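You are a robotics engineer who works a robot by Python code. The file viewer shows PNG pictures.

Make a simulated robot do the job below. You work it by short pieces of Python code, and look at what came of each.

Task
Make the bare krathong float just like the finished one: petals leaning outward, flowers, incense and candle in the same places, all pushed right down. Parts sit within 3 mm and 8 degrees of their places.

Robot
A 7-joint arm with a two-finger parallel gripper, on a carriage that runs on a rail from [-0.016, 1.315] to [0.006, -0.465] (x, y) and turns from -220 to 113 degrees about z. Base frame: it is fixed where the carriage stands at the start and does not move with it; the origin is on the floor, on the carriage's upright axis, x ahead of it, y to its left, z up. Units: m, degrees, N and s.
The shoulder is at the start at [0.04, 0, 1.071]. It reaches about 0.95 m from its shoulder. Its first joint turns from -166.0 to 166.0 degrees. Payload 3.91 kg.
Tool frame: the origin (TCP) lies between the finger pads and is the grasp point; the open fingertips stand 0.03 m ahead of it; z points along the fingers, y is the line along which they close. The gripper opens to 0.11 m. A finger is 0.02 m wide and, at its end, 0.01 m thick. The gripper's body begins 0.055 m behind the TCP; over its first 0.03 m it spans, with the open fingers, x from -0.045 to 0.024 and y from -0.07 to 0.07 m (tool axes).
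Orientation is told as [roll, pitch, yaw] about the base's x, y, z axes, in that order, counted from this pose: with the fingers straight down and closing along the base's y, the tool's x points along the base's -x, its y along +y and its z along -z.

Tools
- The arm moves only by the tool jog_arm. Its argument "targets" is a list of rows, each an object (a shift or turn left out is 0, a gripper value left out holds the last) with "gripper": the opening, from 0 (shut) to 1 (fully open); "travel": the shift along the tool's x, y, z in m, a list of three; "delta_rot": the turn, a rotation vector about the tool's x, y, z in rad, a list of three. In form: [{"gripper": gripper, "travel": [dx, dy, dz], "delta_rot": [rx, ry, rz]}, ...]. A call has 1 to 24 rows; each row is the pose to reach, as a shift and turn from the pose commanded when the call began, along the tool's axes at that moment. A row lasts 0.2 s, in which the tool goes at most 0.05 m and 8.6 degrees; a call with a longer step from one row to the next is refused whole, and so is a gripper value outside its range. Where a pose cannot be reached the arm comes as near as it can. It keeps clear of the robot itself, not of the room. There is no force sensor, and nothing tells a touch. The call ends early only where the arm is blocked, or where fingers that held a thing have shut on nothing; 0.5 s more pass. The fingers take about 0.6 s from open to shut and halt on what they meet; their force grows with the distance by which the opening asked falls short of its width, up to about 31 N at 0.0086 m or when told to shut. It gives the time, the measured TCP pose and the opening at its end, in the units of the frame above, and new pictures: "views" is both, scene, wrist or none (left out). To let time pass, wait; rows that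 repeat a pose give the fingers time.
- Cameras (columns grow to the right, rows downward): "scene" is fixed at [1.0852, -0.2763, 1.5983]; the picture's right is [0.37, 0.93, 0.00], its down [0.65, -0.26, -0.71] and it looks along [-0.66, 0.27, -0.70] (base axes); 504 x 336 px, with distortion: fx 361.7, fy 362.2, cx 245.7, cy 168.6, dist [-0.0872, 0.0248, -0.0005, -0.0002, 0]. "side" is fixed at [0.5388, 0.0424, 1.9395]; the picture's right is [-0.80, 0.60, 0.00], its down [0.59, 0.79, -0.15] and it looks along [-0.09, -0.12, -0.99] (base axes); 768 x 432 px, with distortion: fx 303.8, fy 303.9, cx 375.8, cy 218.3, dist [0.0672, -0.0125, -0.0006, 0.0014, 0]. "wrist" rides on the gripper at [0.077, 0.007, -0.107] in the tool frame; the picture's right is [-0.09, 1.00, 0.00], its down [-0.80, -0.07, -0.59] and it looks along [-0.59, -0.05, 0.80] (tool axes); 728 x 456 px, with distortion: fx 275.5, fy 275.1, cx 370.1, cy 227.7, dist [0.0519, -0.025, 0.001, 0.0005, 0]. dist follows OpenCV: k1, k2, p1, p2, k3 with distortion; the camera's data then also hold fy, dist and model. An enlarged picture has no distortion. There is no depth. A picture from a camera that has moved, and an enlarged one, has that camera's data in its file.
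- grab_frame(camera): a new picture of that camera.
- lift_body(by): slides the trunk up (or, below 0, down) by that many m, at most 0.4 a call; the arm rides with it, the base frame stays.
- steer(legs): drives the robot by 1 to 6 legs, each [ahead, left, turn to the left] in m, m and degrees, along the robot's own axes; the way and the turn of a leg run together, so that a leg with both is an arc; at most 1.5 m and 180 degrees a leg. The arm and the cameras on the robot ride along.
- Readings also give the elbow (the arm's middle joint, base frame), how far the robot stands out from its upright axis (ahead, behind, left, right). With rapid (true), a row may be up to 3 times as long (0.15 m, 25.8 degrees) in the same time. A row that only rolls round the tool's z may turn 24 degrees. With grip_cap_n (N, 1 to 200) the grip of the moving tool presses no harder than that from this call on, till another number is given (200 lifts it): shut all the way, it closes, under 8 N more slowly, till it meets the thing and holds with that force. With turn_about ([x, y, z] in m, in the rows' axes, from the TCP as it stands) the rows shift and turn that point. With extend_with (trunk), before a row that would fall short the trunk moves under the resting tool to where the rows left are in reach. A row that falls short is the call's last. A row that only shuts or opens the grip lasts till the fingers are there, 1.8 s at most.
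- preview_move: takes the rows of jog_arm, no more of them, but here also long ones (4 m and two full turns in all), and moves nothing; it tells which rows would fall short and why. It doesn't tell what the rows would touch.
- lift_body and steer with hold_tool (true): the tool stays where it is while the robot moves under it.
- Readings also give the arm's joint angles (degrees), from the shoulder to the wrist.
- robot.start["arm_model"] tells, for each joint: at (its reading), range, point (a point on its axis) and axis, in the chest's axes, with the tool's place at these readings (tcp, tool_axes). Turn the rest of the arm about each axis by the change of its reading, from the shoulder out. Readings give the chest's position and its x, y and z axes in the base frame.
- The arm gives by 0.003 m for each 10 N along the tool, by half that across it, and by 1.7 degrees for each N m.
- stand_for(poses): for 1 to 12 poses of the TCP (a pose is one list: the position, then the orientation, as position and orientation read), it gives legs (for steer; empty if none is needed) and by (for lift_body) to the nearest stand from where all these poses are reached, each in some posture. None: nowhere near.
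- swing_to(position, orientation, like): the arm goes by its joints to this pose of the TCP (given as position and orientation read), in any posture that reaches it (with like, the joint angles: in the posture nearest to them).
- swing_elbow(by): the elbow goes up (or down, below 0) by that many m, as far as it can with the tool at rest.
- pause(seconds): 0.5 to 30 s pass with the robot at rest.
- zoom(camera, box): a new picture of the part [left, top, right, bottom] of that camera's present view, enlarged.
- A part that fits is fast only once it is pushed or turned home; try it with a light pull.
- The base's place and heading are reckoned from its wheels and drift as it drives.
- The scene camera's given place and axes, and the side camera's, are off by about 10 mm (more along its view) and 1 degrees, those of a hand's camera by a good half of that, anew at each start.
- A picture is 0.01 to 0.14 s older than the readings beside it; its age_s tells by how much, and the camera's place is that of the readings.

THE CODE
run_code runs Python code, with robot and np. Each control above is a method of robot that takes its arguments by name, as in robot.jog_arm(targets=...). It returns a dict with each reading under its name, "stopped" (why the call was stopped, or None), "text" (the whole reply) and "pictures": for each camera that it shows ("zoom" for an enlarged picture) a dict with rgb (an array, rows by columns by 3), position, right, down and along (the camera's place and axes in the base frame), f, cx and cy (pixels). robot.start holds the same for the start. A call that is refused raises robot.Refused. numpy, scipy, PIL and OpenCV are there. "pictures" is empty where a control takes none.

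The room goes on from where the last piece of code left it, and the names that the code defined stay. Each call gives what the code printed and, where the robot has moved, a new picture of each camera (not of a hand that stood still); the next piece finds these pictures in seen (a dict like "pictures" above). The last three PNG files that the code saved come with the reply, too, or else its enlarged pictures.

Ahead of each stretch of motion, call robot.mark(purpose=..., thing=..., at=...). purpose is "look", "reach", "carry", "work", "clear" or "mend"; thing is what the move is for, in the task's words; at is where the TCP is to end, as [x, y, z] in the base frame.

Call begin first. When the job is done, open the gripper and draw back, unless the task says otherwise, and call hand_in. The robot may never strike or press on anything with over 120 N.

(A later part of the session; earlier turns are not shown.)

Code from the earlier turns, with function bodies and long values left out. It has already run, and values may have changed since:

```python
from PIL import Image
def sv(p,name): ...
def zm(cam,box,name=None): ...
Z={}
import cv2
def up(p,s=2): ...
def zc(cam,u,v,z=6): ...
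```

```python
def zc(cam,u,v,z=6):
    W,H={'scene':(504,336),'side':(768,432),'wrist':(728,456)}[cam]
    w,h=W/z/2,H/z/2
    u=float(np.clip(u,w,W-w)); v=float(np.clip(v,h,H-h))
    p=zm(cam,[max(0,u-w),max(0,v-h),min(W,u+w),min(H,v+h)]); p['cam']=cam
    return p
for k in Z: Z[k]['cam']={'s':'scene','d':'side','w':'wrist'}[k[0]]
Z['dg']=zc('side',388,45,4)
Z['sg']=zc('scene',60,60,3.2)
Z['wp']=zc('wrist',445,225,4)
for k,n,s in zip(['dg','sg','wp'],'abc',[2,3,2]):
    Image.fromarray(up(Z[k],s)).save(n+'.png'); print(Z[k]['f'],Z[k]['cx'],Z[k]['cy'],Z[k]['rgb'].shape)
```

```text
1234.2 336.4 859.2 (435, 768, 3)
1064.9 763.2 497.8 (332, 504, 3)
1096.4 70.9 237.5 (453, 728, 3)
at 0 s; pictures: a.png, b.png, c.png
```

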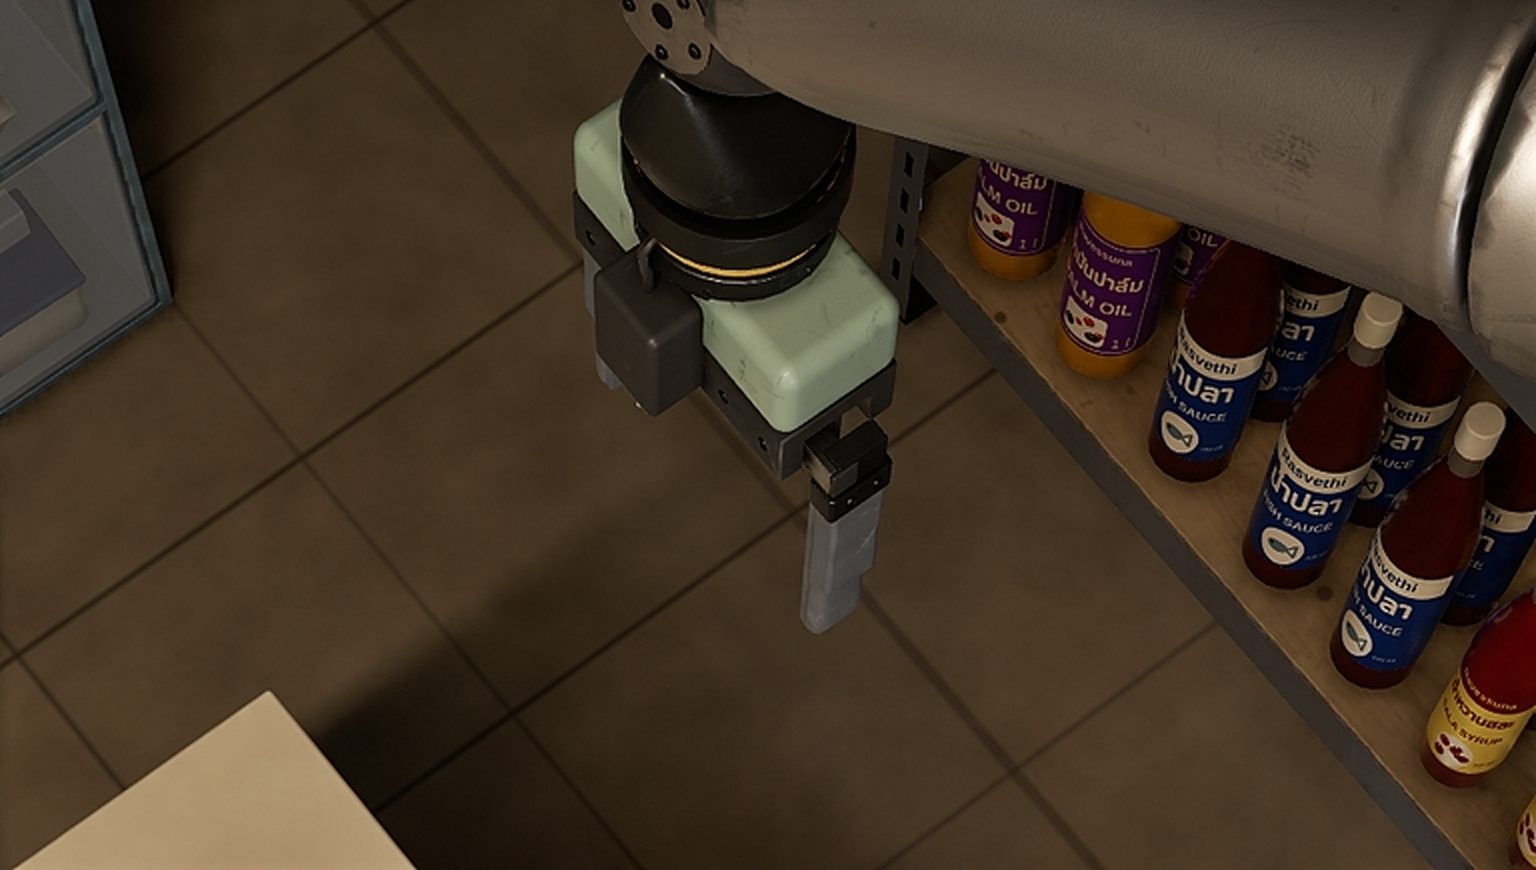

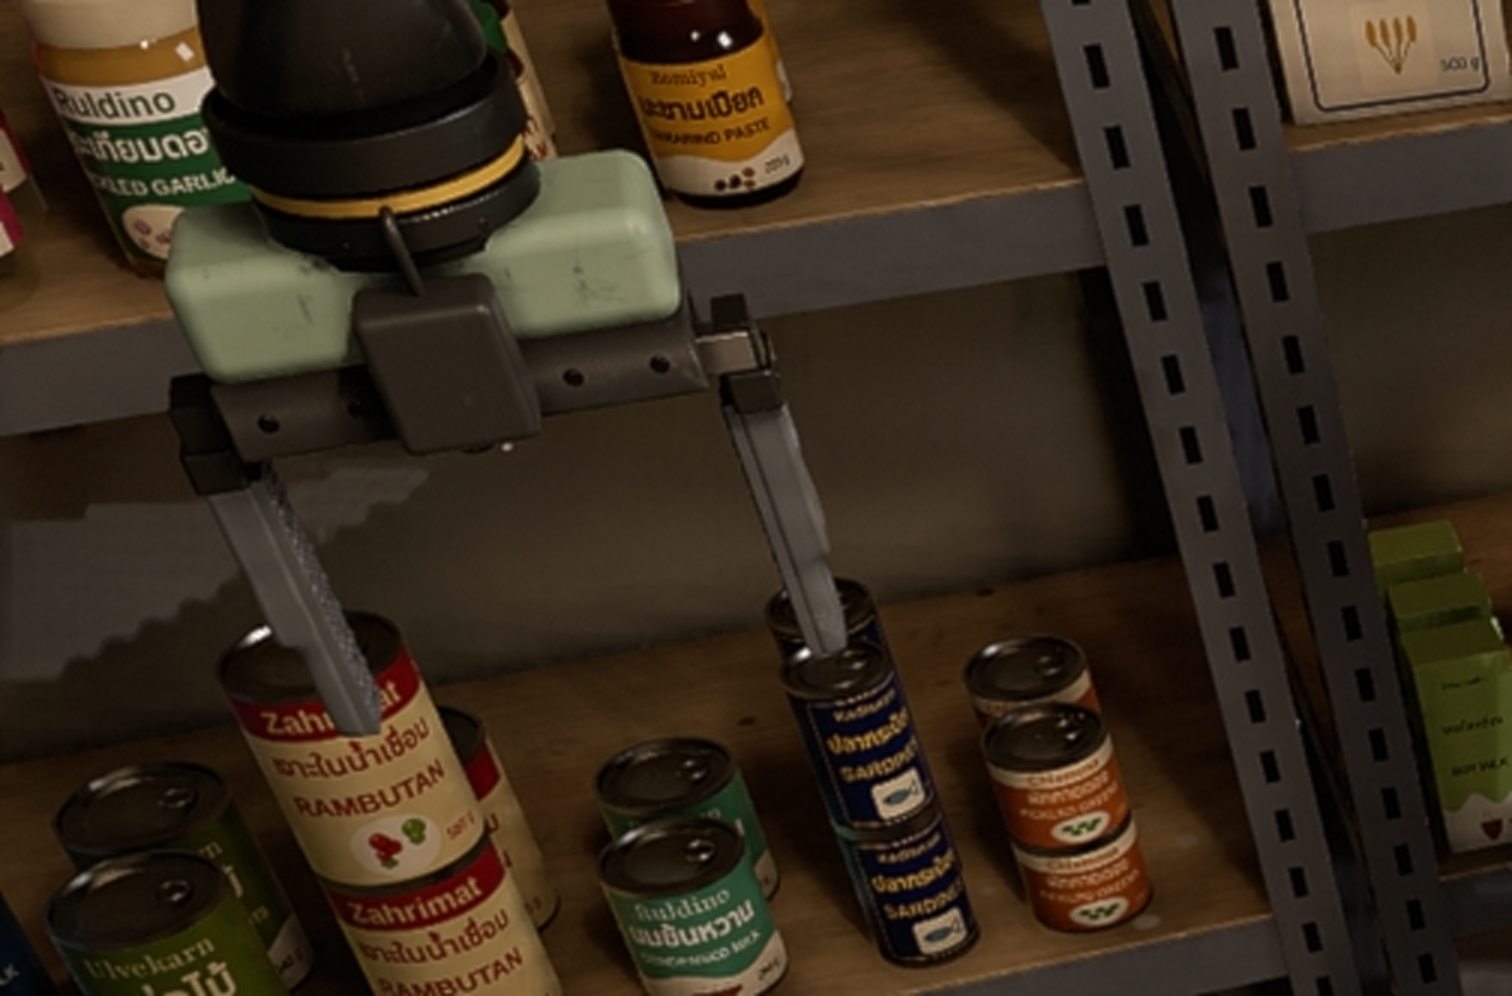

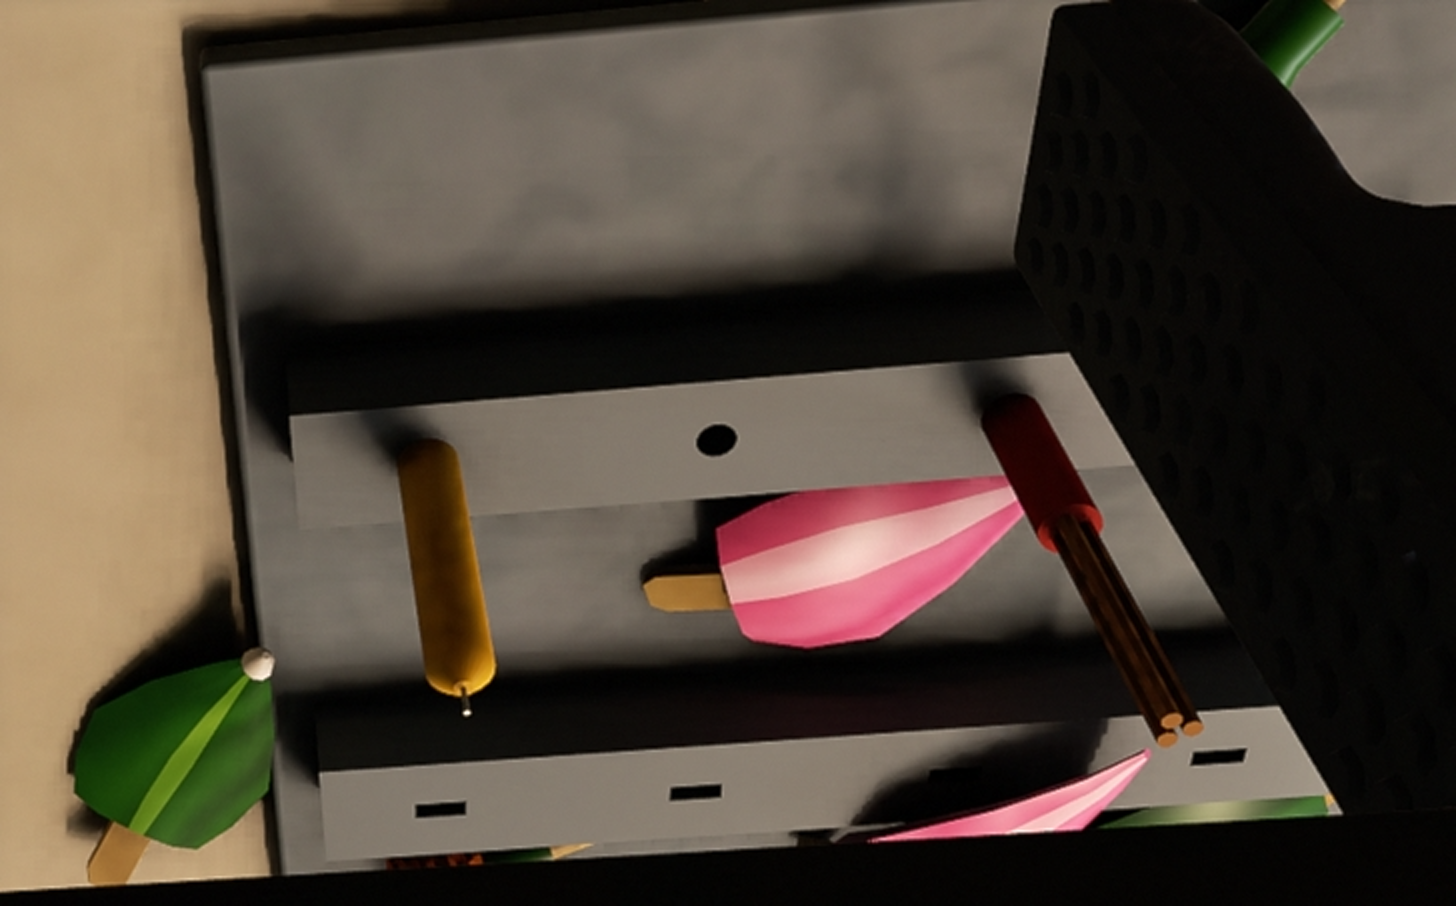

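```python
from scipy.spatial.transform import Rotation as Rot
from scipy.optimize import least_squares
from scipy import ndimage as ndi
np.set_printoptions(precision=4,suppress=True,linewidth=160)
R0=np.diag([-1.,1,-1])
def ori2R(o): return Rot.from_euler('xyz',o,degrees=True).as_matrix()@R0
def R2ori(R): return Rot.from_matrix(R@R0.T).as_euler('xyz',degrees=True)
def rv(v): return Rot.from_rotvec(v).as_matrix()
CAL={'scene':np.zeros(6),'side':np.zeros(6),'wrist':np.zeros(6)}
def camRT(p,cal=None):
    c=(cal or CAL)[p['cam']]
    if '_R' not in p:
        R=np.array([p['right'],p['down'],p['along']]).T
        U,_,V=np.linalg.svd(R); p['_R']=U@V
    R=p['_R']
    R2,t2=R@rv(c[:3]), np.array(p['position'])+R@c[3:]
    d=(cal or CAL).get(p.get('stop'))
    if d is not None and p['cam']=='wrist':
        R2=rv(d[:3])@R2; t2=t2+d[3:]
    return R2,t2
def proj(p,X,cal=None):
    R,t=camRT(p,cal); Y=(np.asarray(X)-t)@R
    return np.stack([p['cx']+p['f']*Y[...,0]/Y[...,2],p['cy']+p['f']*Y[...,1]/Y[...,2]],-1)
def ray(p,uv,cal=None):
    R,t=camRT(p,cal); d=R@np.array([(uv[0]-p['cx'])/p['f'],(uv[1]-p['cy'])/p['f'],1]); return t,d/np.linalg.norm(d)
def tri(obs):
    A=np.zeros((3,3));b=np.zeros(3);rs=[ray(p,uv) for p,uv in obs]
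    for t,d in rs:
        M=np.eye(3)-np.outer(d,d);A+=M;b+=M@t
    X=np.linalg.solve(A,b)
    return X,max(np.linalg.norm(np.cross(X-t,d)) for t,d in rs)
def onz(p,uv,z):
    t,d=ray(p,uv); return t+d*(z-t[2])/d[2]
SC={'scene':3,'side':2,'wrist':2}
def px(p,u,v,s=None):
    s=s or SC[p['cam']]; return np.array([(u+.5)/s-.5,(v+.5)/s-.5])
def blob(p,uv,r=26):
    g=p['rgb'].astype(float).mean(2); u,v=int(round(uv[0])),int(round(uv[1]))
    x0,y0=max(0,u-r),max(0,v-r); w=g[y0:v+r+1,x0:u+r+1]
    bg=np.median(w); 
    s=6; W=cv2.resize(w,None,fx=s,fy=s,interpolation=cv2.INTER_LINEAR)
    m=W<bg*0.65
    L,n=ndi.label(m); l=L[int((v-y0+.5)*s),int((u-x0+.5)*s)]
    if l==0: return None
    M=ndi.binary_fill_holes(L==l)
    if M[0].any() or M[-1].any() or M[:,0].any() or M[:,-1].any(): return None
    yy,xx=np.nonzero(M)
    return np.array([(xx.mean()+.5)/s-.5+x0,(yy.mean()+.5)/s-.5+y0])
raw={'db':{'c':(772,434),'hp':(691,330),'ho':(853,538),'hi':(668,514),'s0':(566,594),'s1':(740,694),'s2':(933,640),'s3':(1030,466),'s4':(974,275),'s5':(803,179),'s6':(613,230),'s7':(515,401)},
'sb':{'c':(758,404),'hp':(556,464),'ho':(955,344),'hi':(847,555),'s0':(939,710),'s1':(1166,528),'s2':(1143,287),'s3':(907,128),'s4':(594,126),'s5':(366,284),'s6':(357,526),'s7':(594,709)},
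'wb':{'c':(634,579),'ho':(836,565),'s1':(794,749),'s2':(1035,551),'s3':(1056,344),'s4':(808,270),'s5':(455,389)},
'd1':{'r1b':(1121,372),'r1d':(1379,697),'r2a':(704,426),'r2b':(829,588),'r3a':(407,642)},
'd2':{'r2d':(965,379),'r2b':(710,49),'r3a':(289,103),'r1d':(1258,158)},
's1':{'r1b':(741,591),'r1d':(1422,396)},
's2':{'r2b':(200,317),'r2d':(924,91)},
's3':{'r2a':(751,90),'r3a':(842,554)},
'wp':{'r1b':(716,440),'r2a':(440,809),'r2b':(695,792),'r2d':(1218,757)}}
OBS=[]
for k,d in raw.items():
    for n,uv in d.items():
        q=px(Z[k],*uv); b=blob(Z[k],q,r=18 if k[0]=='d' else 26)
        print(k,n,None if b is None else b-q,end='; ')
        if b is not None: OBS.append((n,Z[k],b))
print()
names=sorted({o[0] for o in OBS}); PT={}
for n in names:
    X,e=tri([(p,b) for m,p,b in OBS if m==n]); PT[n]=X; print(n,X,round(e,4))
Z['wl']=zc('wrist',255,225,4);Z['wr']=zc('wrist',520,215,4)
Image.fromarray((255*(up(Z['wl'])/255.)**0.6).astype('uint8')).save('a.png');Image.fromarray((255*(up(Z['wr'])/255.)**0.6).astype('uint8')).save('b.png')
```

```text
db c [-0.2556 -0.1806]; db hp [-0.0824  0.0817]; db ho [-0.1077 -0.0041]; db hi [-0.1186  0.2568]; db s0 [ 0.0598 -0.1472]; db s1 [-0.1062 -0.0846]; db s2 [-0.183   0.2462]; db s3 [-0.4764  0.1088]; db s4 [0.109  0.2871]; db s5 [-0.2927 -0.1301]; db s6 [0.0229 0.0834]; db s7 [-0.2045  0.0545]; sb c [ 0.0188 -0.0004]; sb hp [0.2307 0.287 ]; sb ho [0.1103 0.1084]; sb hi [0.0736 0.1162]; sb s0 [-0.159   0.0651]; sb s1 [-0.1273  0.0447]; sb s2 [0.1319 0.1368]; sb s3 [ 0.1703 -0.2194]; sb s4 [0.1008 0.0178]; sb s5 [0.0219 0.1453]; sb s6 [-0.2941 -0.0928]; sb s7 [-0.2769  0.0859]; wb c [-0.1686  0.0377]; wb ho [-0.0242 -0.0039]; wb s1 [0.084  0.0949]; wb s2 [0.1082 0.0838]; wb s3 [-0.1373  0.0672]; wb s4 [-0.4607  0.234 ]; wb s5 [0.0641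 0.0468]; d1 r1b [-0.0846  0.2302]; d1 r1d [-0.3076  0.1721]; d1 r2a [-0.2118 -0.0897]; d1 r2b [-0.023  -0.0166]; d1 r3a [0.0996 0.1243]; d2 r2d [-0.072 -0.229]; d2 r2b [-0.2222 -0.305 ]; d2 r3a [-0.1001 -0.2265]; d2 r1d [-0.1945 -0.1926]; s1 r1b [-0.0813  0.2108]; s1 r1d [0.0236 0.0556]; s2 r2b [-0.0173  0.1907]; s2 r2d [-0.04   -0.0807]; s3 r2a [-0.2002  0.1621]; s3 r3a [-0.2073  0.1037]; wp r1b [ 0.0775 -0.0463]; wp r2a [0.1676 0.1818]; wp r2b [0.1388 0.019 ]; wp r2d [-0.0414 -0.1767]; 
c [0.4686 0.006  0.8825] 0.0133
hi [0.5091 0.0034 0.8815] 0.0114
ho [0.4679 0.0437 0.8825] 0.0132
hp [ 0.4723 -0.0352  0.8826] 0.0113
r1b [ 0.3956 -0.3056  0.8698] 0.0144
r1d [ 0.3982 -0.1794  0.8714] 0.0146
r2a [ 0.5064 -0.3669  0.8684] 0.0153
r2b [ 0.5075 -0.3023  0.8676] 0.017
r2d [ 0.5021 -0.1768  0.8686] 0.0143
r3a [ 0.6211 -0.365   0.875 ] 0.0147
s0 [0.5458 0.0041 0.8811] 0.0115
s1 [0.5202 0.0598 0.882 ] 0.0136
s2 [0.4672 0.0804 0.8825] 0.0132
s3 [0.415  0.0573 0.8831] 0.0128
s4 [0.3942 0.0042 0.8834] 0.0128
s5 [ 0.417  -0.0479  0.8832] 0.0131
s6 [ 0.4733 -0.072   0.8832] 0.0112
s7 [ 0.5254 -0.0492  0.8823] 0.0114
at 0 s; pictures: a.png, b.png
```

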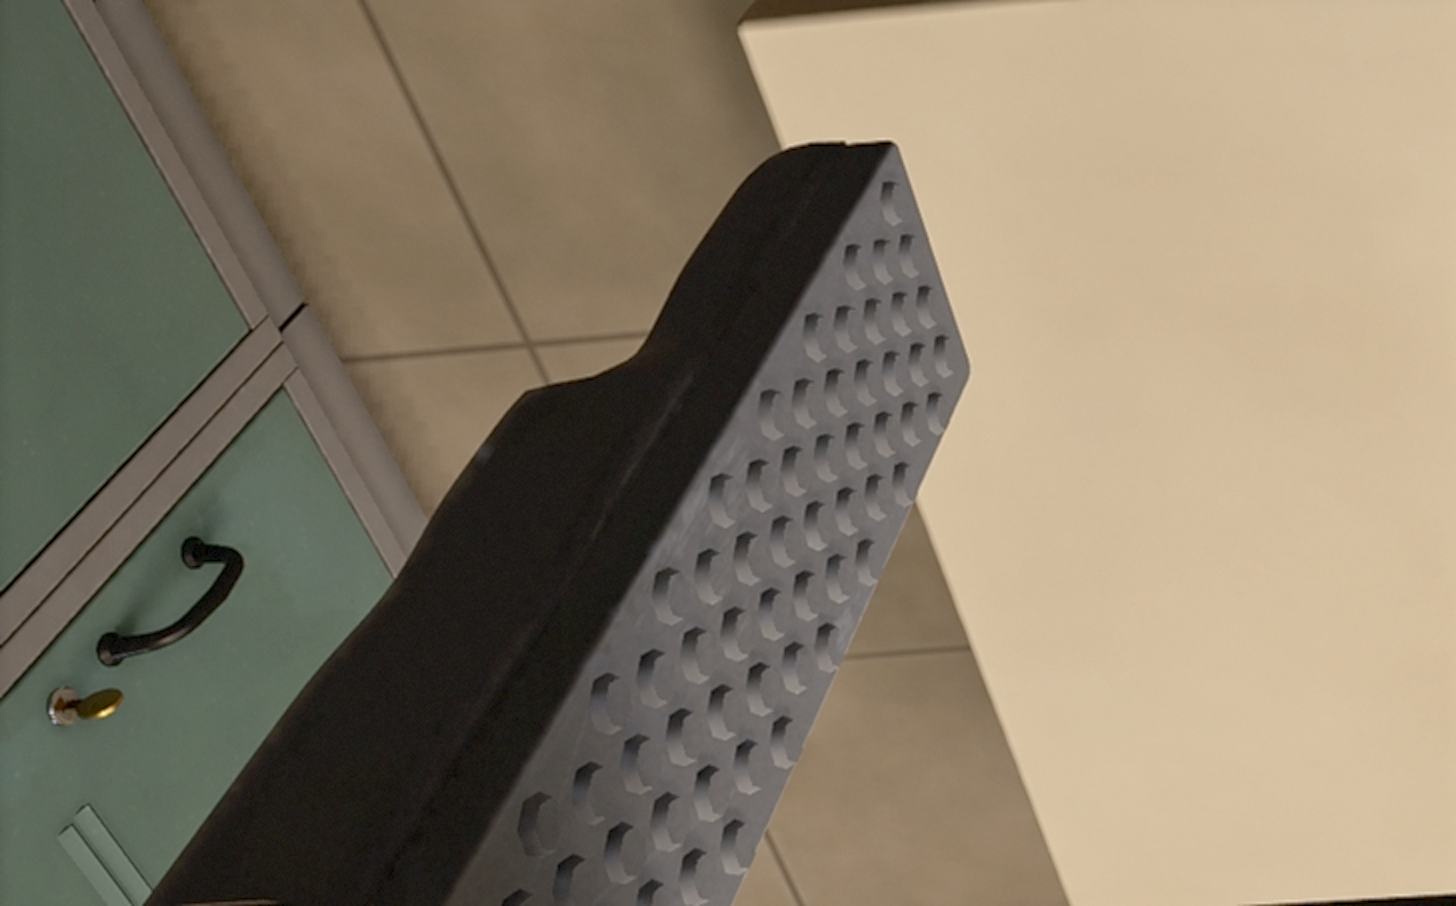

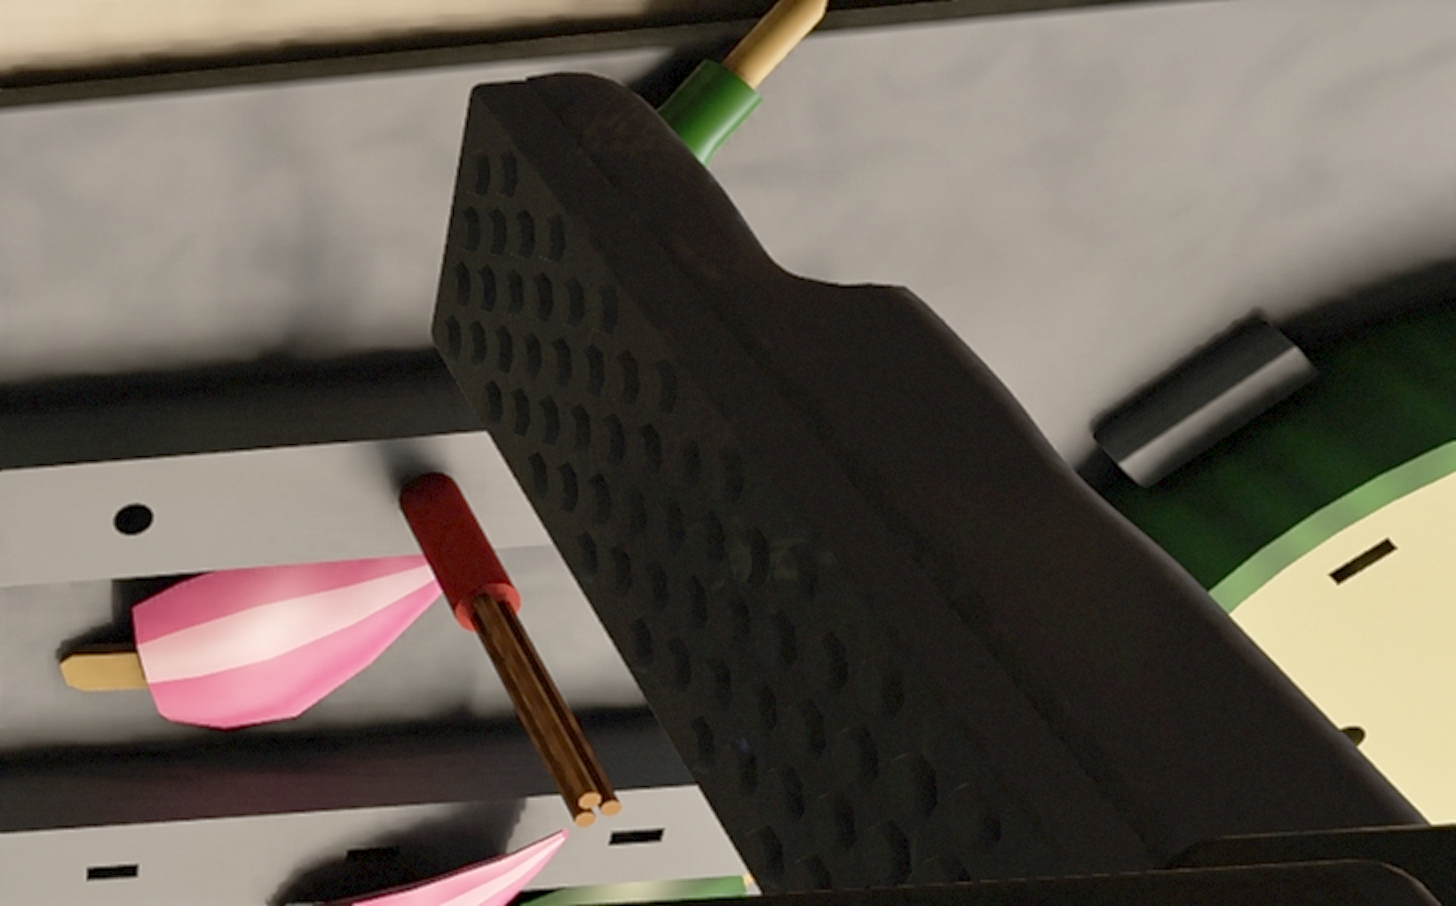

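```python
st=robot.start
print(st['position'],st['orientation'],st['joint angles'],st['finger_gap'])
T0=(ori2R([0,0,0]),np.array([0.1798,-0.402,1.1495]))
# finger observations: (pic, uv, sx, sy, gap, toolpose, sigma_px)
FO=[(Z['wl'],px(Z['wl'],894,140),1,-1,.11,T0,1.),(Z['wl'],px(Z['wl'],971,371),-1,-1,.11,T0,1.),(Z['wr'],px(Z['wr'],471,85),1,1,.11,T0,1.),(Z['wr'],px(Z['wr'],431,335),-1,1,.11,T0,1.),
(Z['sg'],px(Z['sg'],381,733),-1,-1,.11,T0,1.5),(Z['sg'],px(Z['sg'],812,655),-1,1,.11,T0,1.5),(Z['dg'],px(Z['dg'],801,622),-1,1,.11,T0,2.)]
def model_pts(q):
    cx,cy,cz,th,rs,rh,rx,ry,rz,ph,dx,dy=q
    P={'c':np.array([cx,cy,cz])}
    for i in range(8): a=th+i*np.pi/4; P['s%d'%i]=P['c']+rs*np.array([np.cos(a),np.sin(a),0])
    for n,a in (('hi',0),('ho',np.pi/2),('hp',-np.pi/2)): P[n]=P['c']+rh*np.array([np.cos(a+th),np.sin(a+th),0])
    ex=np.array([np.cos(ph),np.sin(ph),0]);ey=np.array([-np.sin(ph),np.cos(ph),0])
    for i in range(3):
        for j,c in enumerate('abcd'): P['r%d%s'%(i+1,c)]=np.array([rx,ry,rz])+ex*dx*i+ey*dy*j
    return P
def res(x):
    cal={'scene':x[0:6],'side':x[6:12],'wrist':x[12:18]}
    P=model_pts(x[18:30]); w,zt=x[30:32]
    r=[(proj(p,P[n],cal)-b)/0.3 for n,p,b in OBS]
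    for p,uv,sx,sy,g,(R,t),s in FO: r.append((proj(p,t+R@np.array([sx*w,sy*g/2,zt]),cal)-uv)/s)
    for c,k in (('scene',1),('side',1),('wrist',.6)):
        r.append(cal[c]/(k*np.array([.012,.012,.012,.008,.008,.015])))
    r.append([(w-.01)/.001,(zt-.03)/.001])
    return np.concatenate(r)
x0=np.r_[np.zeros(18),.47,.005,.882,0,.075,.04,.396,-.37,.87,0,.11,.063,.01,.03]
s=least_squares(res,x0); X=s.x
print(X[:18].reshape(3,6)); print(X[18:]); 
cov=np.linalg.inv(s.jac.T@s.jac); print(np.sqrt(np.diag(cov))[18:])
r=s.fun
for i,(n,p,b) in enumerate(OBS): print(n,p['cam'],(r[2*i:2*i+2]*.3).round(2),end='; ')
print(r[2*len(OBS):])
```

```text
[0.18, -0.4013, 1.1493] [-0.1, 0.0, 0.0] [34.7, 7.2, -39.4, 104.9, 4.9, 69.6, -75.6] 0.1101
[[-0.0068  0.0098 -0.0066  0.0037 -0.0011  0.0123]
 [ 0.003   0.0031  0.0077 -0.0025 -0.0044  0.0194]
 [-0.0016 -0.013  -0.001  -0.0023 -0.0008  0.0037]]
[ 0.471   0.0052  0.8748  0.0124  0.074   0.0375  0.3967 -0.3677  0.8609  0.0123  0.1085  0.0631  0.0095  0.0298]
[0.0016 0.0018 0.0018 0.0015 0.0003 0.0002 0.0012 0.0004 0.0019 0.0015 0.0005 0.0003 0.0001 0.001 ]
c side [-0.01 -0.02]; hp side [ 0.01 -0.03]; ho side [-0.02 -0.01]; hi side [0.02 0.  ]; s0 side [0.03 0.07]; s1 side [0.06 0.07]; s2 side [-0.03 -0.01]; s3 side [-0.05 -0.03]; s4 side [-0.09 -0.05]; s5 side [-0.03 -0.02]; s6 side [-0.02 -0.01]; s7 side [0.   0.02]; c scene [ 0.02 -0.03]; hp scene [-0.02  0.01]; ho scene [-0.02 -0.02]; hi scene [ 0.02 -0.05]; s0 scene [ 0.02 -0.02]; s1 scene [-0.   -0.02]; s2 scene [-0.04 -0.02]; s3 scene [-0.01  0.08]; s4 scene [0.07 0.09]; s5 scene [0.06 0.03]; s6 scene [ 0.01 -0.05]; s7 scene [-0.03 -0.02]; c wrist [0.06 0.02]; ho wrist [0.02 0.03]; s1 wrist [-0.12  0.04]; s2 wrist [-0.05  0.02]; s3 wrist [ 0.1  -0.06]; s4 wrist [ 0.04 -0.11]; s5 wrist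 [-0.06  0.03]; r1b side [-0.03  0.03]; r1d side [-0.01  0.12]; r2a side [-0.01 -0.01]; r2b side [0.01 0.02]; r3a side [-0.03  0.04]; r2d side [0.09 0.  ]; r2b side [ 0.05 -0.07]; r3a side [ 0.03 -0.05]; r1d side [ 0.05 -0.02]; r1b scene [-0.01 -0.11]; r1d scene [-0.04 -0.06]; r2b scene [-0.07  0.05]; r2d scene [-0.01  0.12]; r2a scene [0.05 0.09]; r3a scene [ 0.02 -0.06]; r1b wrist [-0.03  0.02]; r2a wrist [0.06 0.02]; r2b wrist [-0.04  0.04]; r2d wrist [-0.02 -0.  ]; [ 0.3202  0.1226 -0.1825 -0.3183  0.2555 -0.2053 -0.338   0.3818  0.0844 -0.0286 -0.106   0.2646 -0.1337 -1.223  -0.5683  0.8177 -0.5475  0.4573 -0.1329
  0.8221  0.2475  0.262   0.6403 -0.3068 -0.5456  1.2927 -0.2274 -1.7988 -0.1418 -0.4888 -0.1666  0.4073 -0.4998 -0.159 ]
at 0 s; pictures: none, as the robot has not moved
```

```python
CAL.update({'scene':X[0:6].copy(),'side':X[6:12].copy(),'wrist':X[12:18].copy()}); PT=model_pts(X[18:30])
BASE={k:dict(v,cam=k) for k,v in robot.start['pictures'].items()}
def rawpix(cam,Xw,base=None):
    p=base or BASE[cam]; R,t=camRT(p); Y=(np.asarray(Xw)-t)@R
    K=np.array([[p['f'],0,p['cx']],[0,p['fy'],p['cy']],[0,0,1.]])
    return cv2.projectPoints(Y.reshape(1,1,3),np.zeros(3),np.zeros(3),K,np.array(p['dist'],float))[0].ravel()
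def shot(cam,Xw,z=6):
    u,v=rawpix(cam,Xw); p=zc(cam,u,v,z); p['stop']=STOP; return p
STOP=0
def crop(p,Xw,half=0.06,N=700,gam=1.0):
    R,t=camRT(p); d=((np.asarray(Xw)-t)@R)[2]; c=proj(p,Xw); h=half*p['f']/d; s=N/(2*h)
    M=np.array([[s,0,N/2-s*c[0]],[0,s,N/2-s*c[1]]])
    q=dict(p); im=cv2.warpAffine(p['rgb'],M,(N,N),flags=cv2.INTER_CUBIC)
    q['rgb']=(255*(im/255.)**gam).astype('uint8'); q['f']=p['f']*s; q['cx']=s*p['cx']+M[0,2]; q['cy']=s*p['cy']+M[1,2]; q['scale']=s
    return q
def sheet(ps,name,ims=None):
    ims=ims or [p['rgb'] for p in ps]
    Image.fromarray(np.hstack(ims)).save(name)
C0={'P1':onz(Z['d1'],px(Z['d1'],1070,580),.85),'P2':onz(Z['d2'],px(Z['d2'],800,262),.862),'P3':onz(Z['d2'],px(Z['d2'],200,195),.85),
'G1':onz(Z['d1'],px(Z['d1'],590,300),.84),'G2':onz(Z['d2'],px(Z['d2'],880,500),.85),'OR':onz(Z['d1'],px(Z['d1'],640,550),.85),'PU':onz(Z['d3'],px(Z['d3'],1000,520),.85),
'G3':PT['r3b']+[.01,0,.03],'G4':PT['r3c']+[.01,0,.03],'P4':PT['r3d']+[.01,0,.03],'CA':PT['r1a']+[0,0,.035],'IN':PT['r1c']+[0,0,.045]}
V={k:[shot('side',c),shot('scene',c)] for k,c in C0.items()}
VC={k:[crop(p,C0[k],gam=.75) for p in V[k]] for k in V}
sheet(VC['P2'],'a.png');sheet(VC['G2'],'b.png');sheet(VC['G1'],'c.png')
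print(C0)
```

```text
{'P1': array([ 0.4449, -0.2652,  0.85  ]), 'P2': array([ 0.521 , -0.2342,  0.862 ]), 'P3': array([ 0.6518, -0.3618,  0.85  ]), 'G1': array([ 0.5091, -0.4278,  0.84  ]), 'G2': array([ 0.544, -0.165,  0.85 ]), 'OR': array([ 0.5424, -0.3505,  0.85  ]), 'PU': array([ 0.321 , -0.1951,  0.85  ]), 'G3': array([ 0.6229, -0.3019,  0.8909]), 'G4': array([ 0.6221, -0.2388,  0.8909]), 'P4': array([ 0.6213, -0.1757,  0.8909]), 'CA': array([ 0.3967, -0.3677,  0.8959]), 'IN': array([ 0.3951, -0.2414,  0.9059])}
at 0 s; pictures: a.png, b.png, c.png
```

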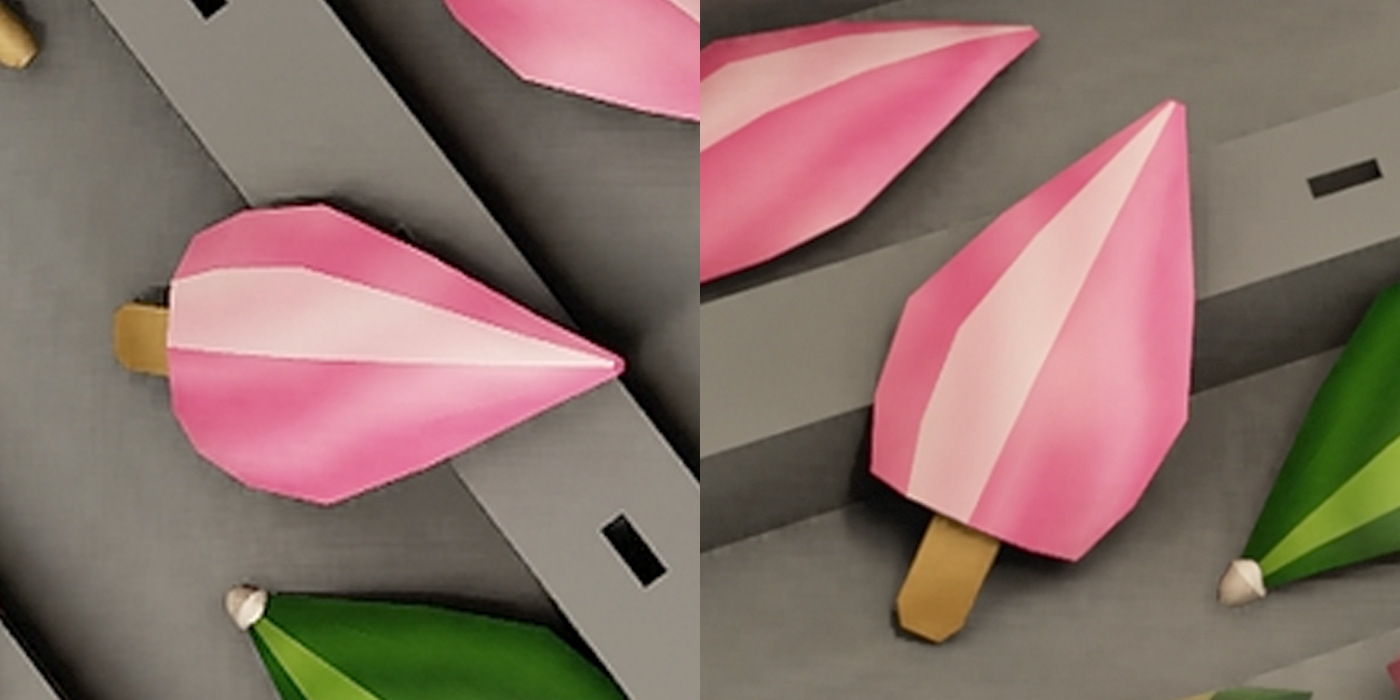

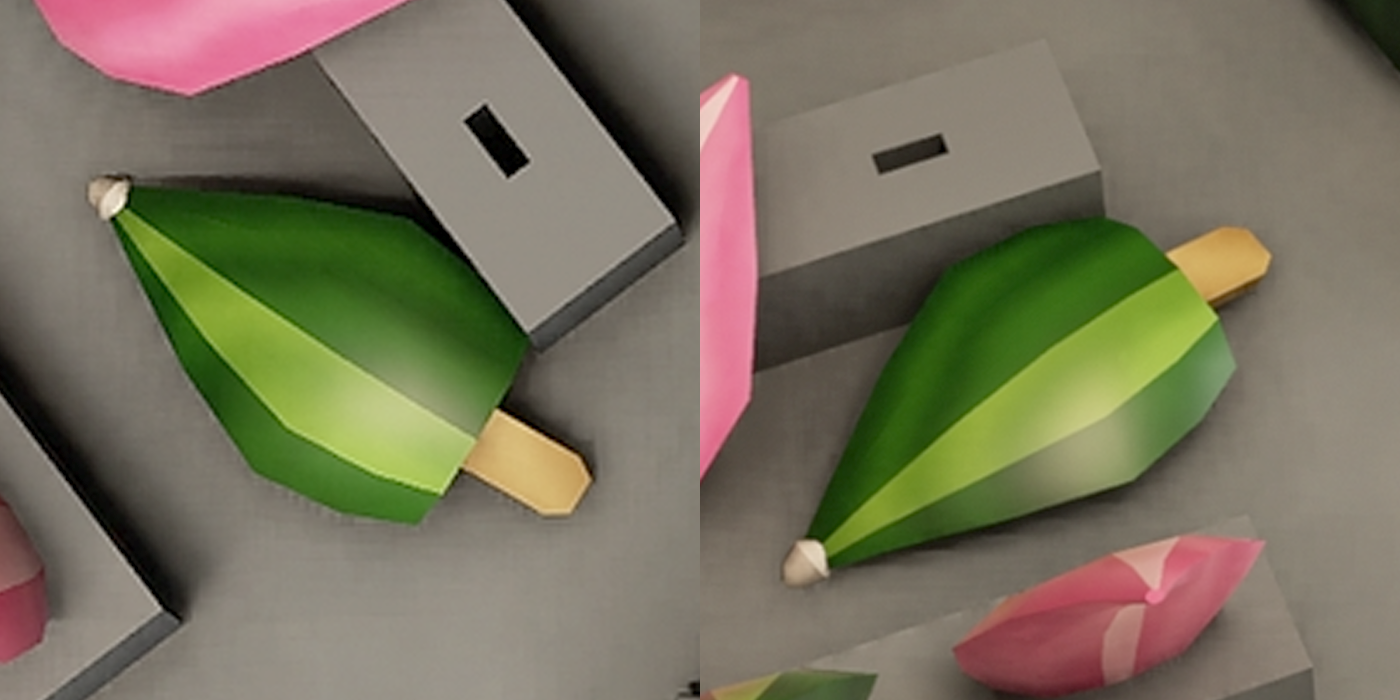

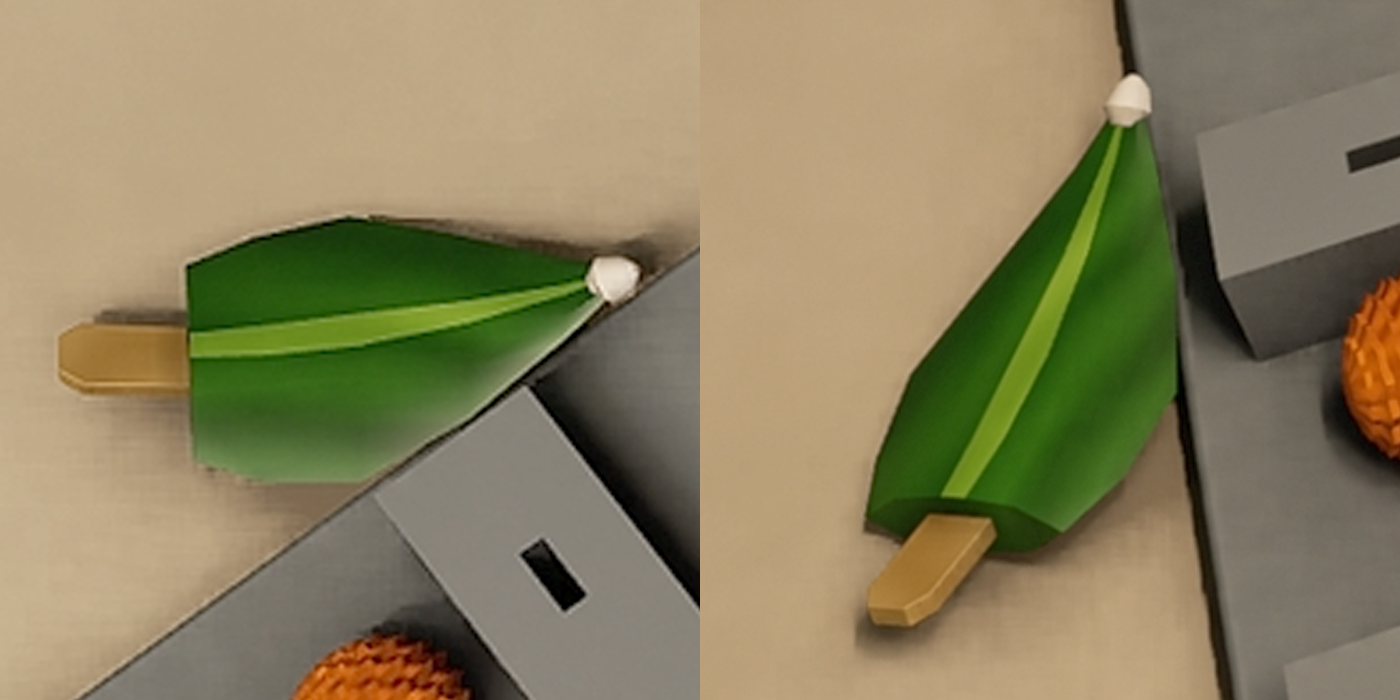

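```python
sheet(VC['P1'],'a.png');sheet(VC['P3'],'b.png');sheet(VC['P4'],'c.png')
```

```text
at 0 s; pictures: a.png, b.png, c.png
```

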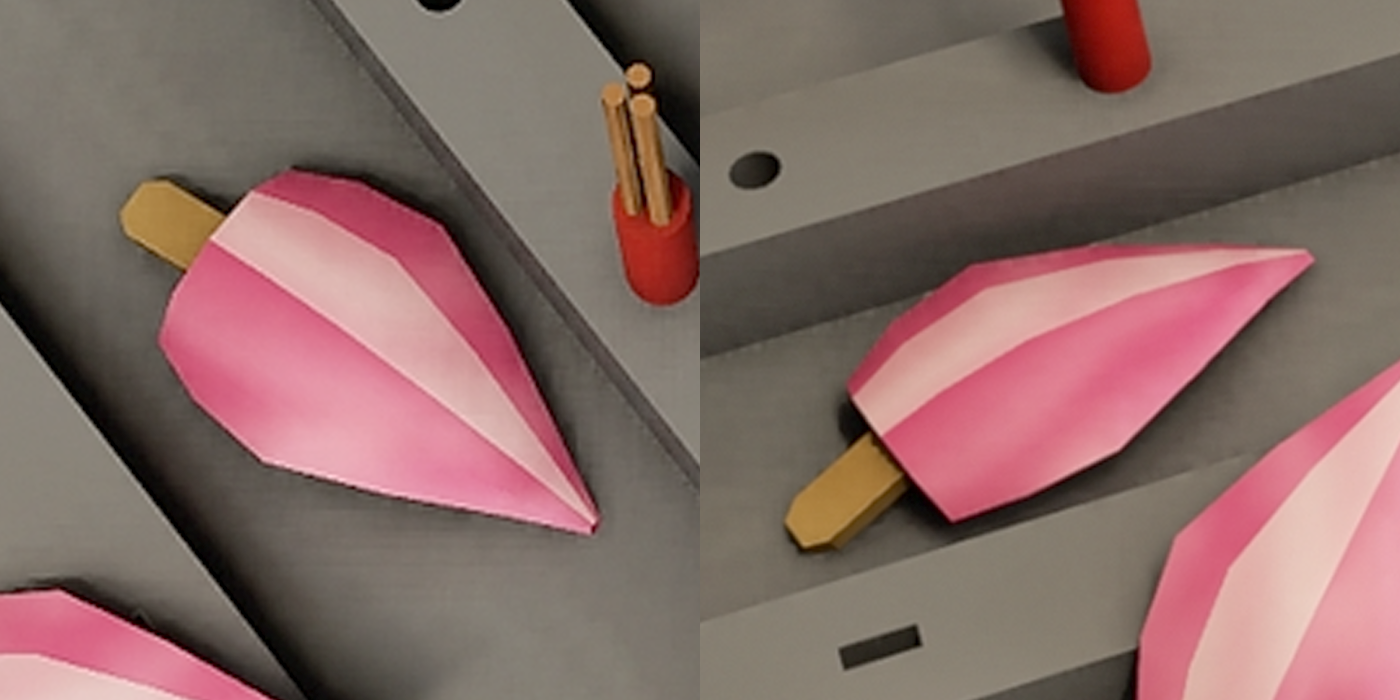

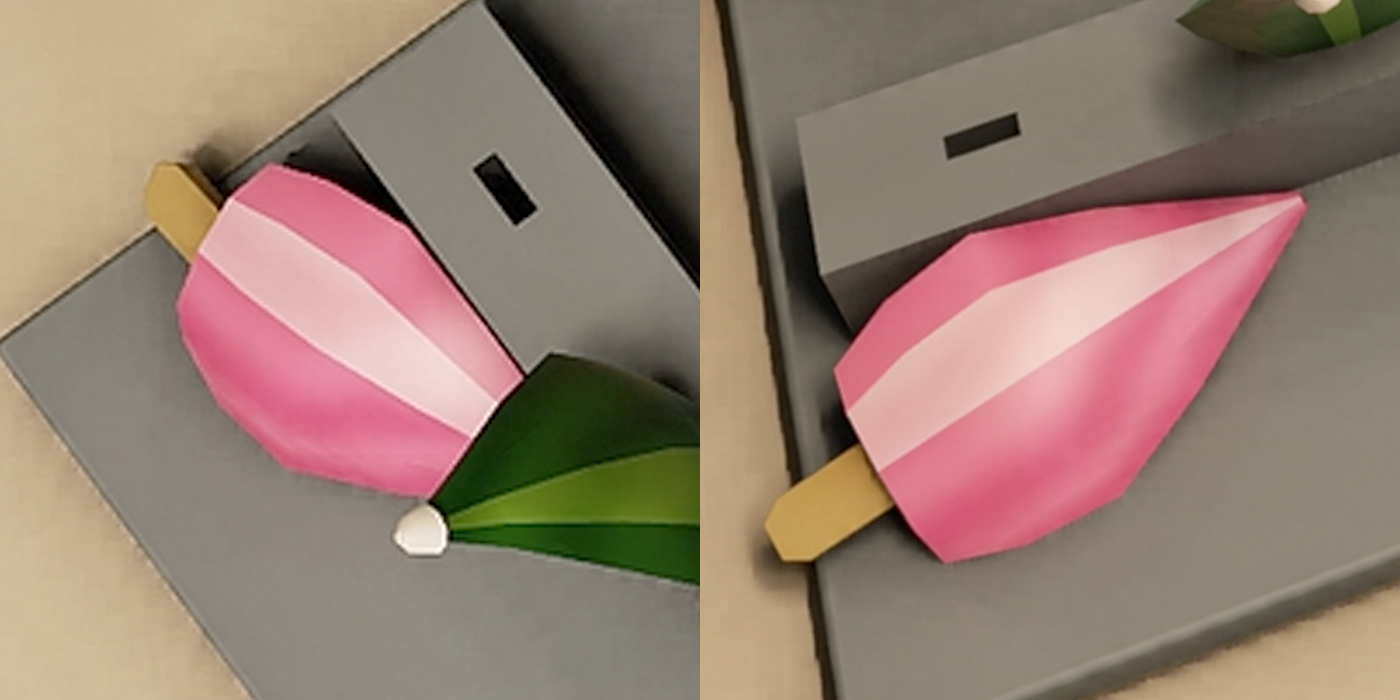

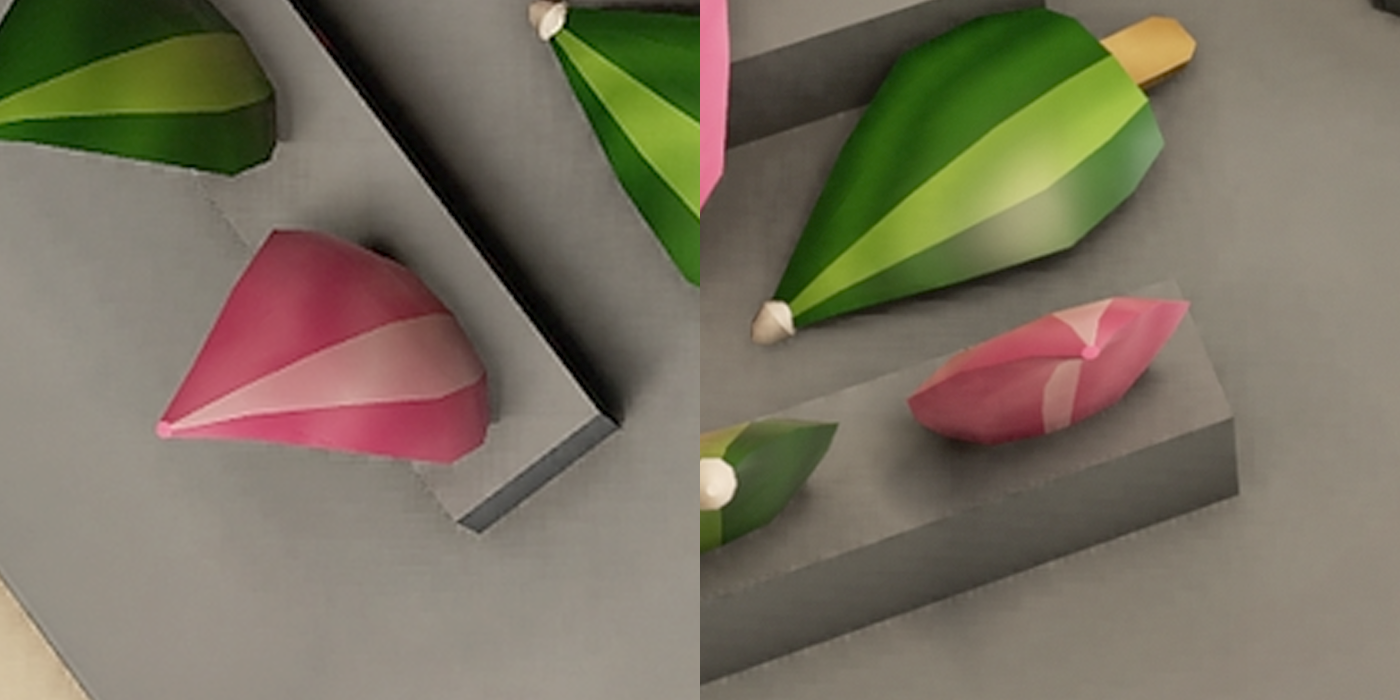

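```python
FC=onz(Z['df'],(368,205),.87); print(FC)
VF=[shot('side',FC+[0,0,.02],5.3),shot('scene',FC+[0,0,.02],4.4)]
VFC=[crop(p,FC+[0,0,.02],.125,1100,.75) for p in VF]
sheet(VFC[:1],'a.png');sheet(VFC[1:],'b.png');sheet(VC['G4'],'c.png')
```

```text
[0.5513 0.3319 0.87  ]
at 0 s; pictures: a.png, b.png, c.png
```

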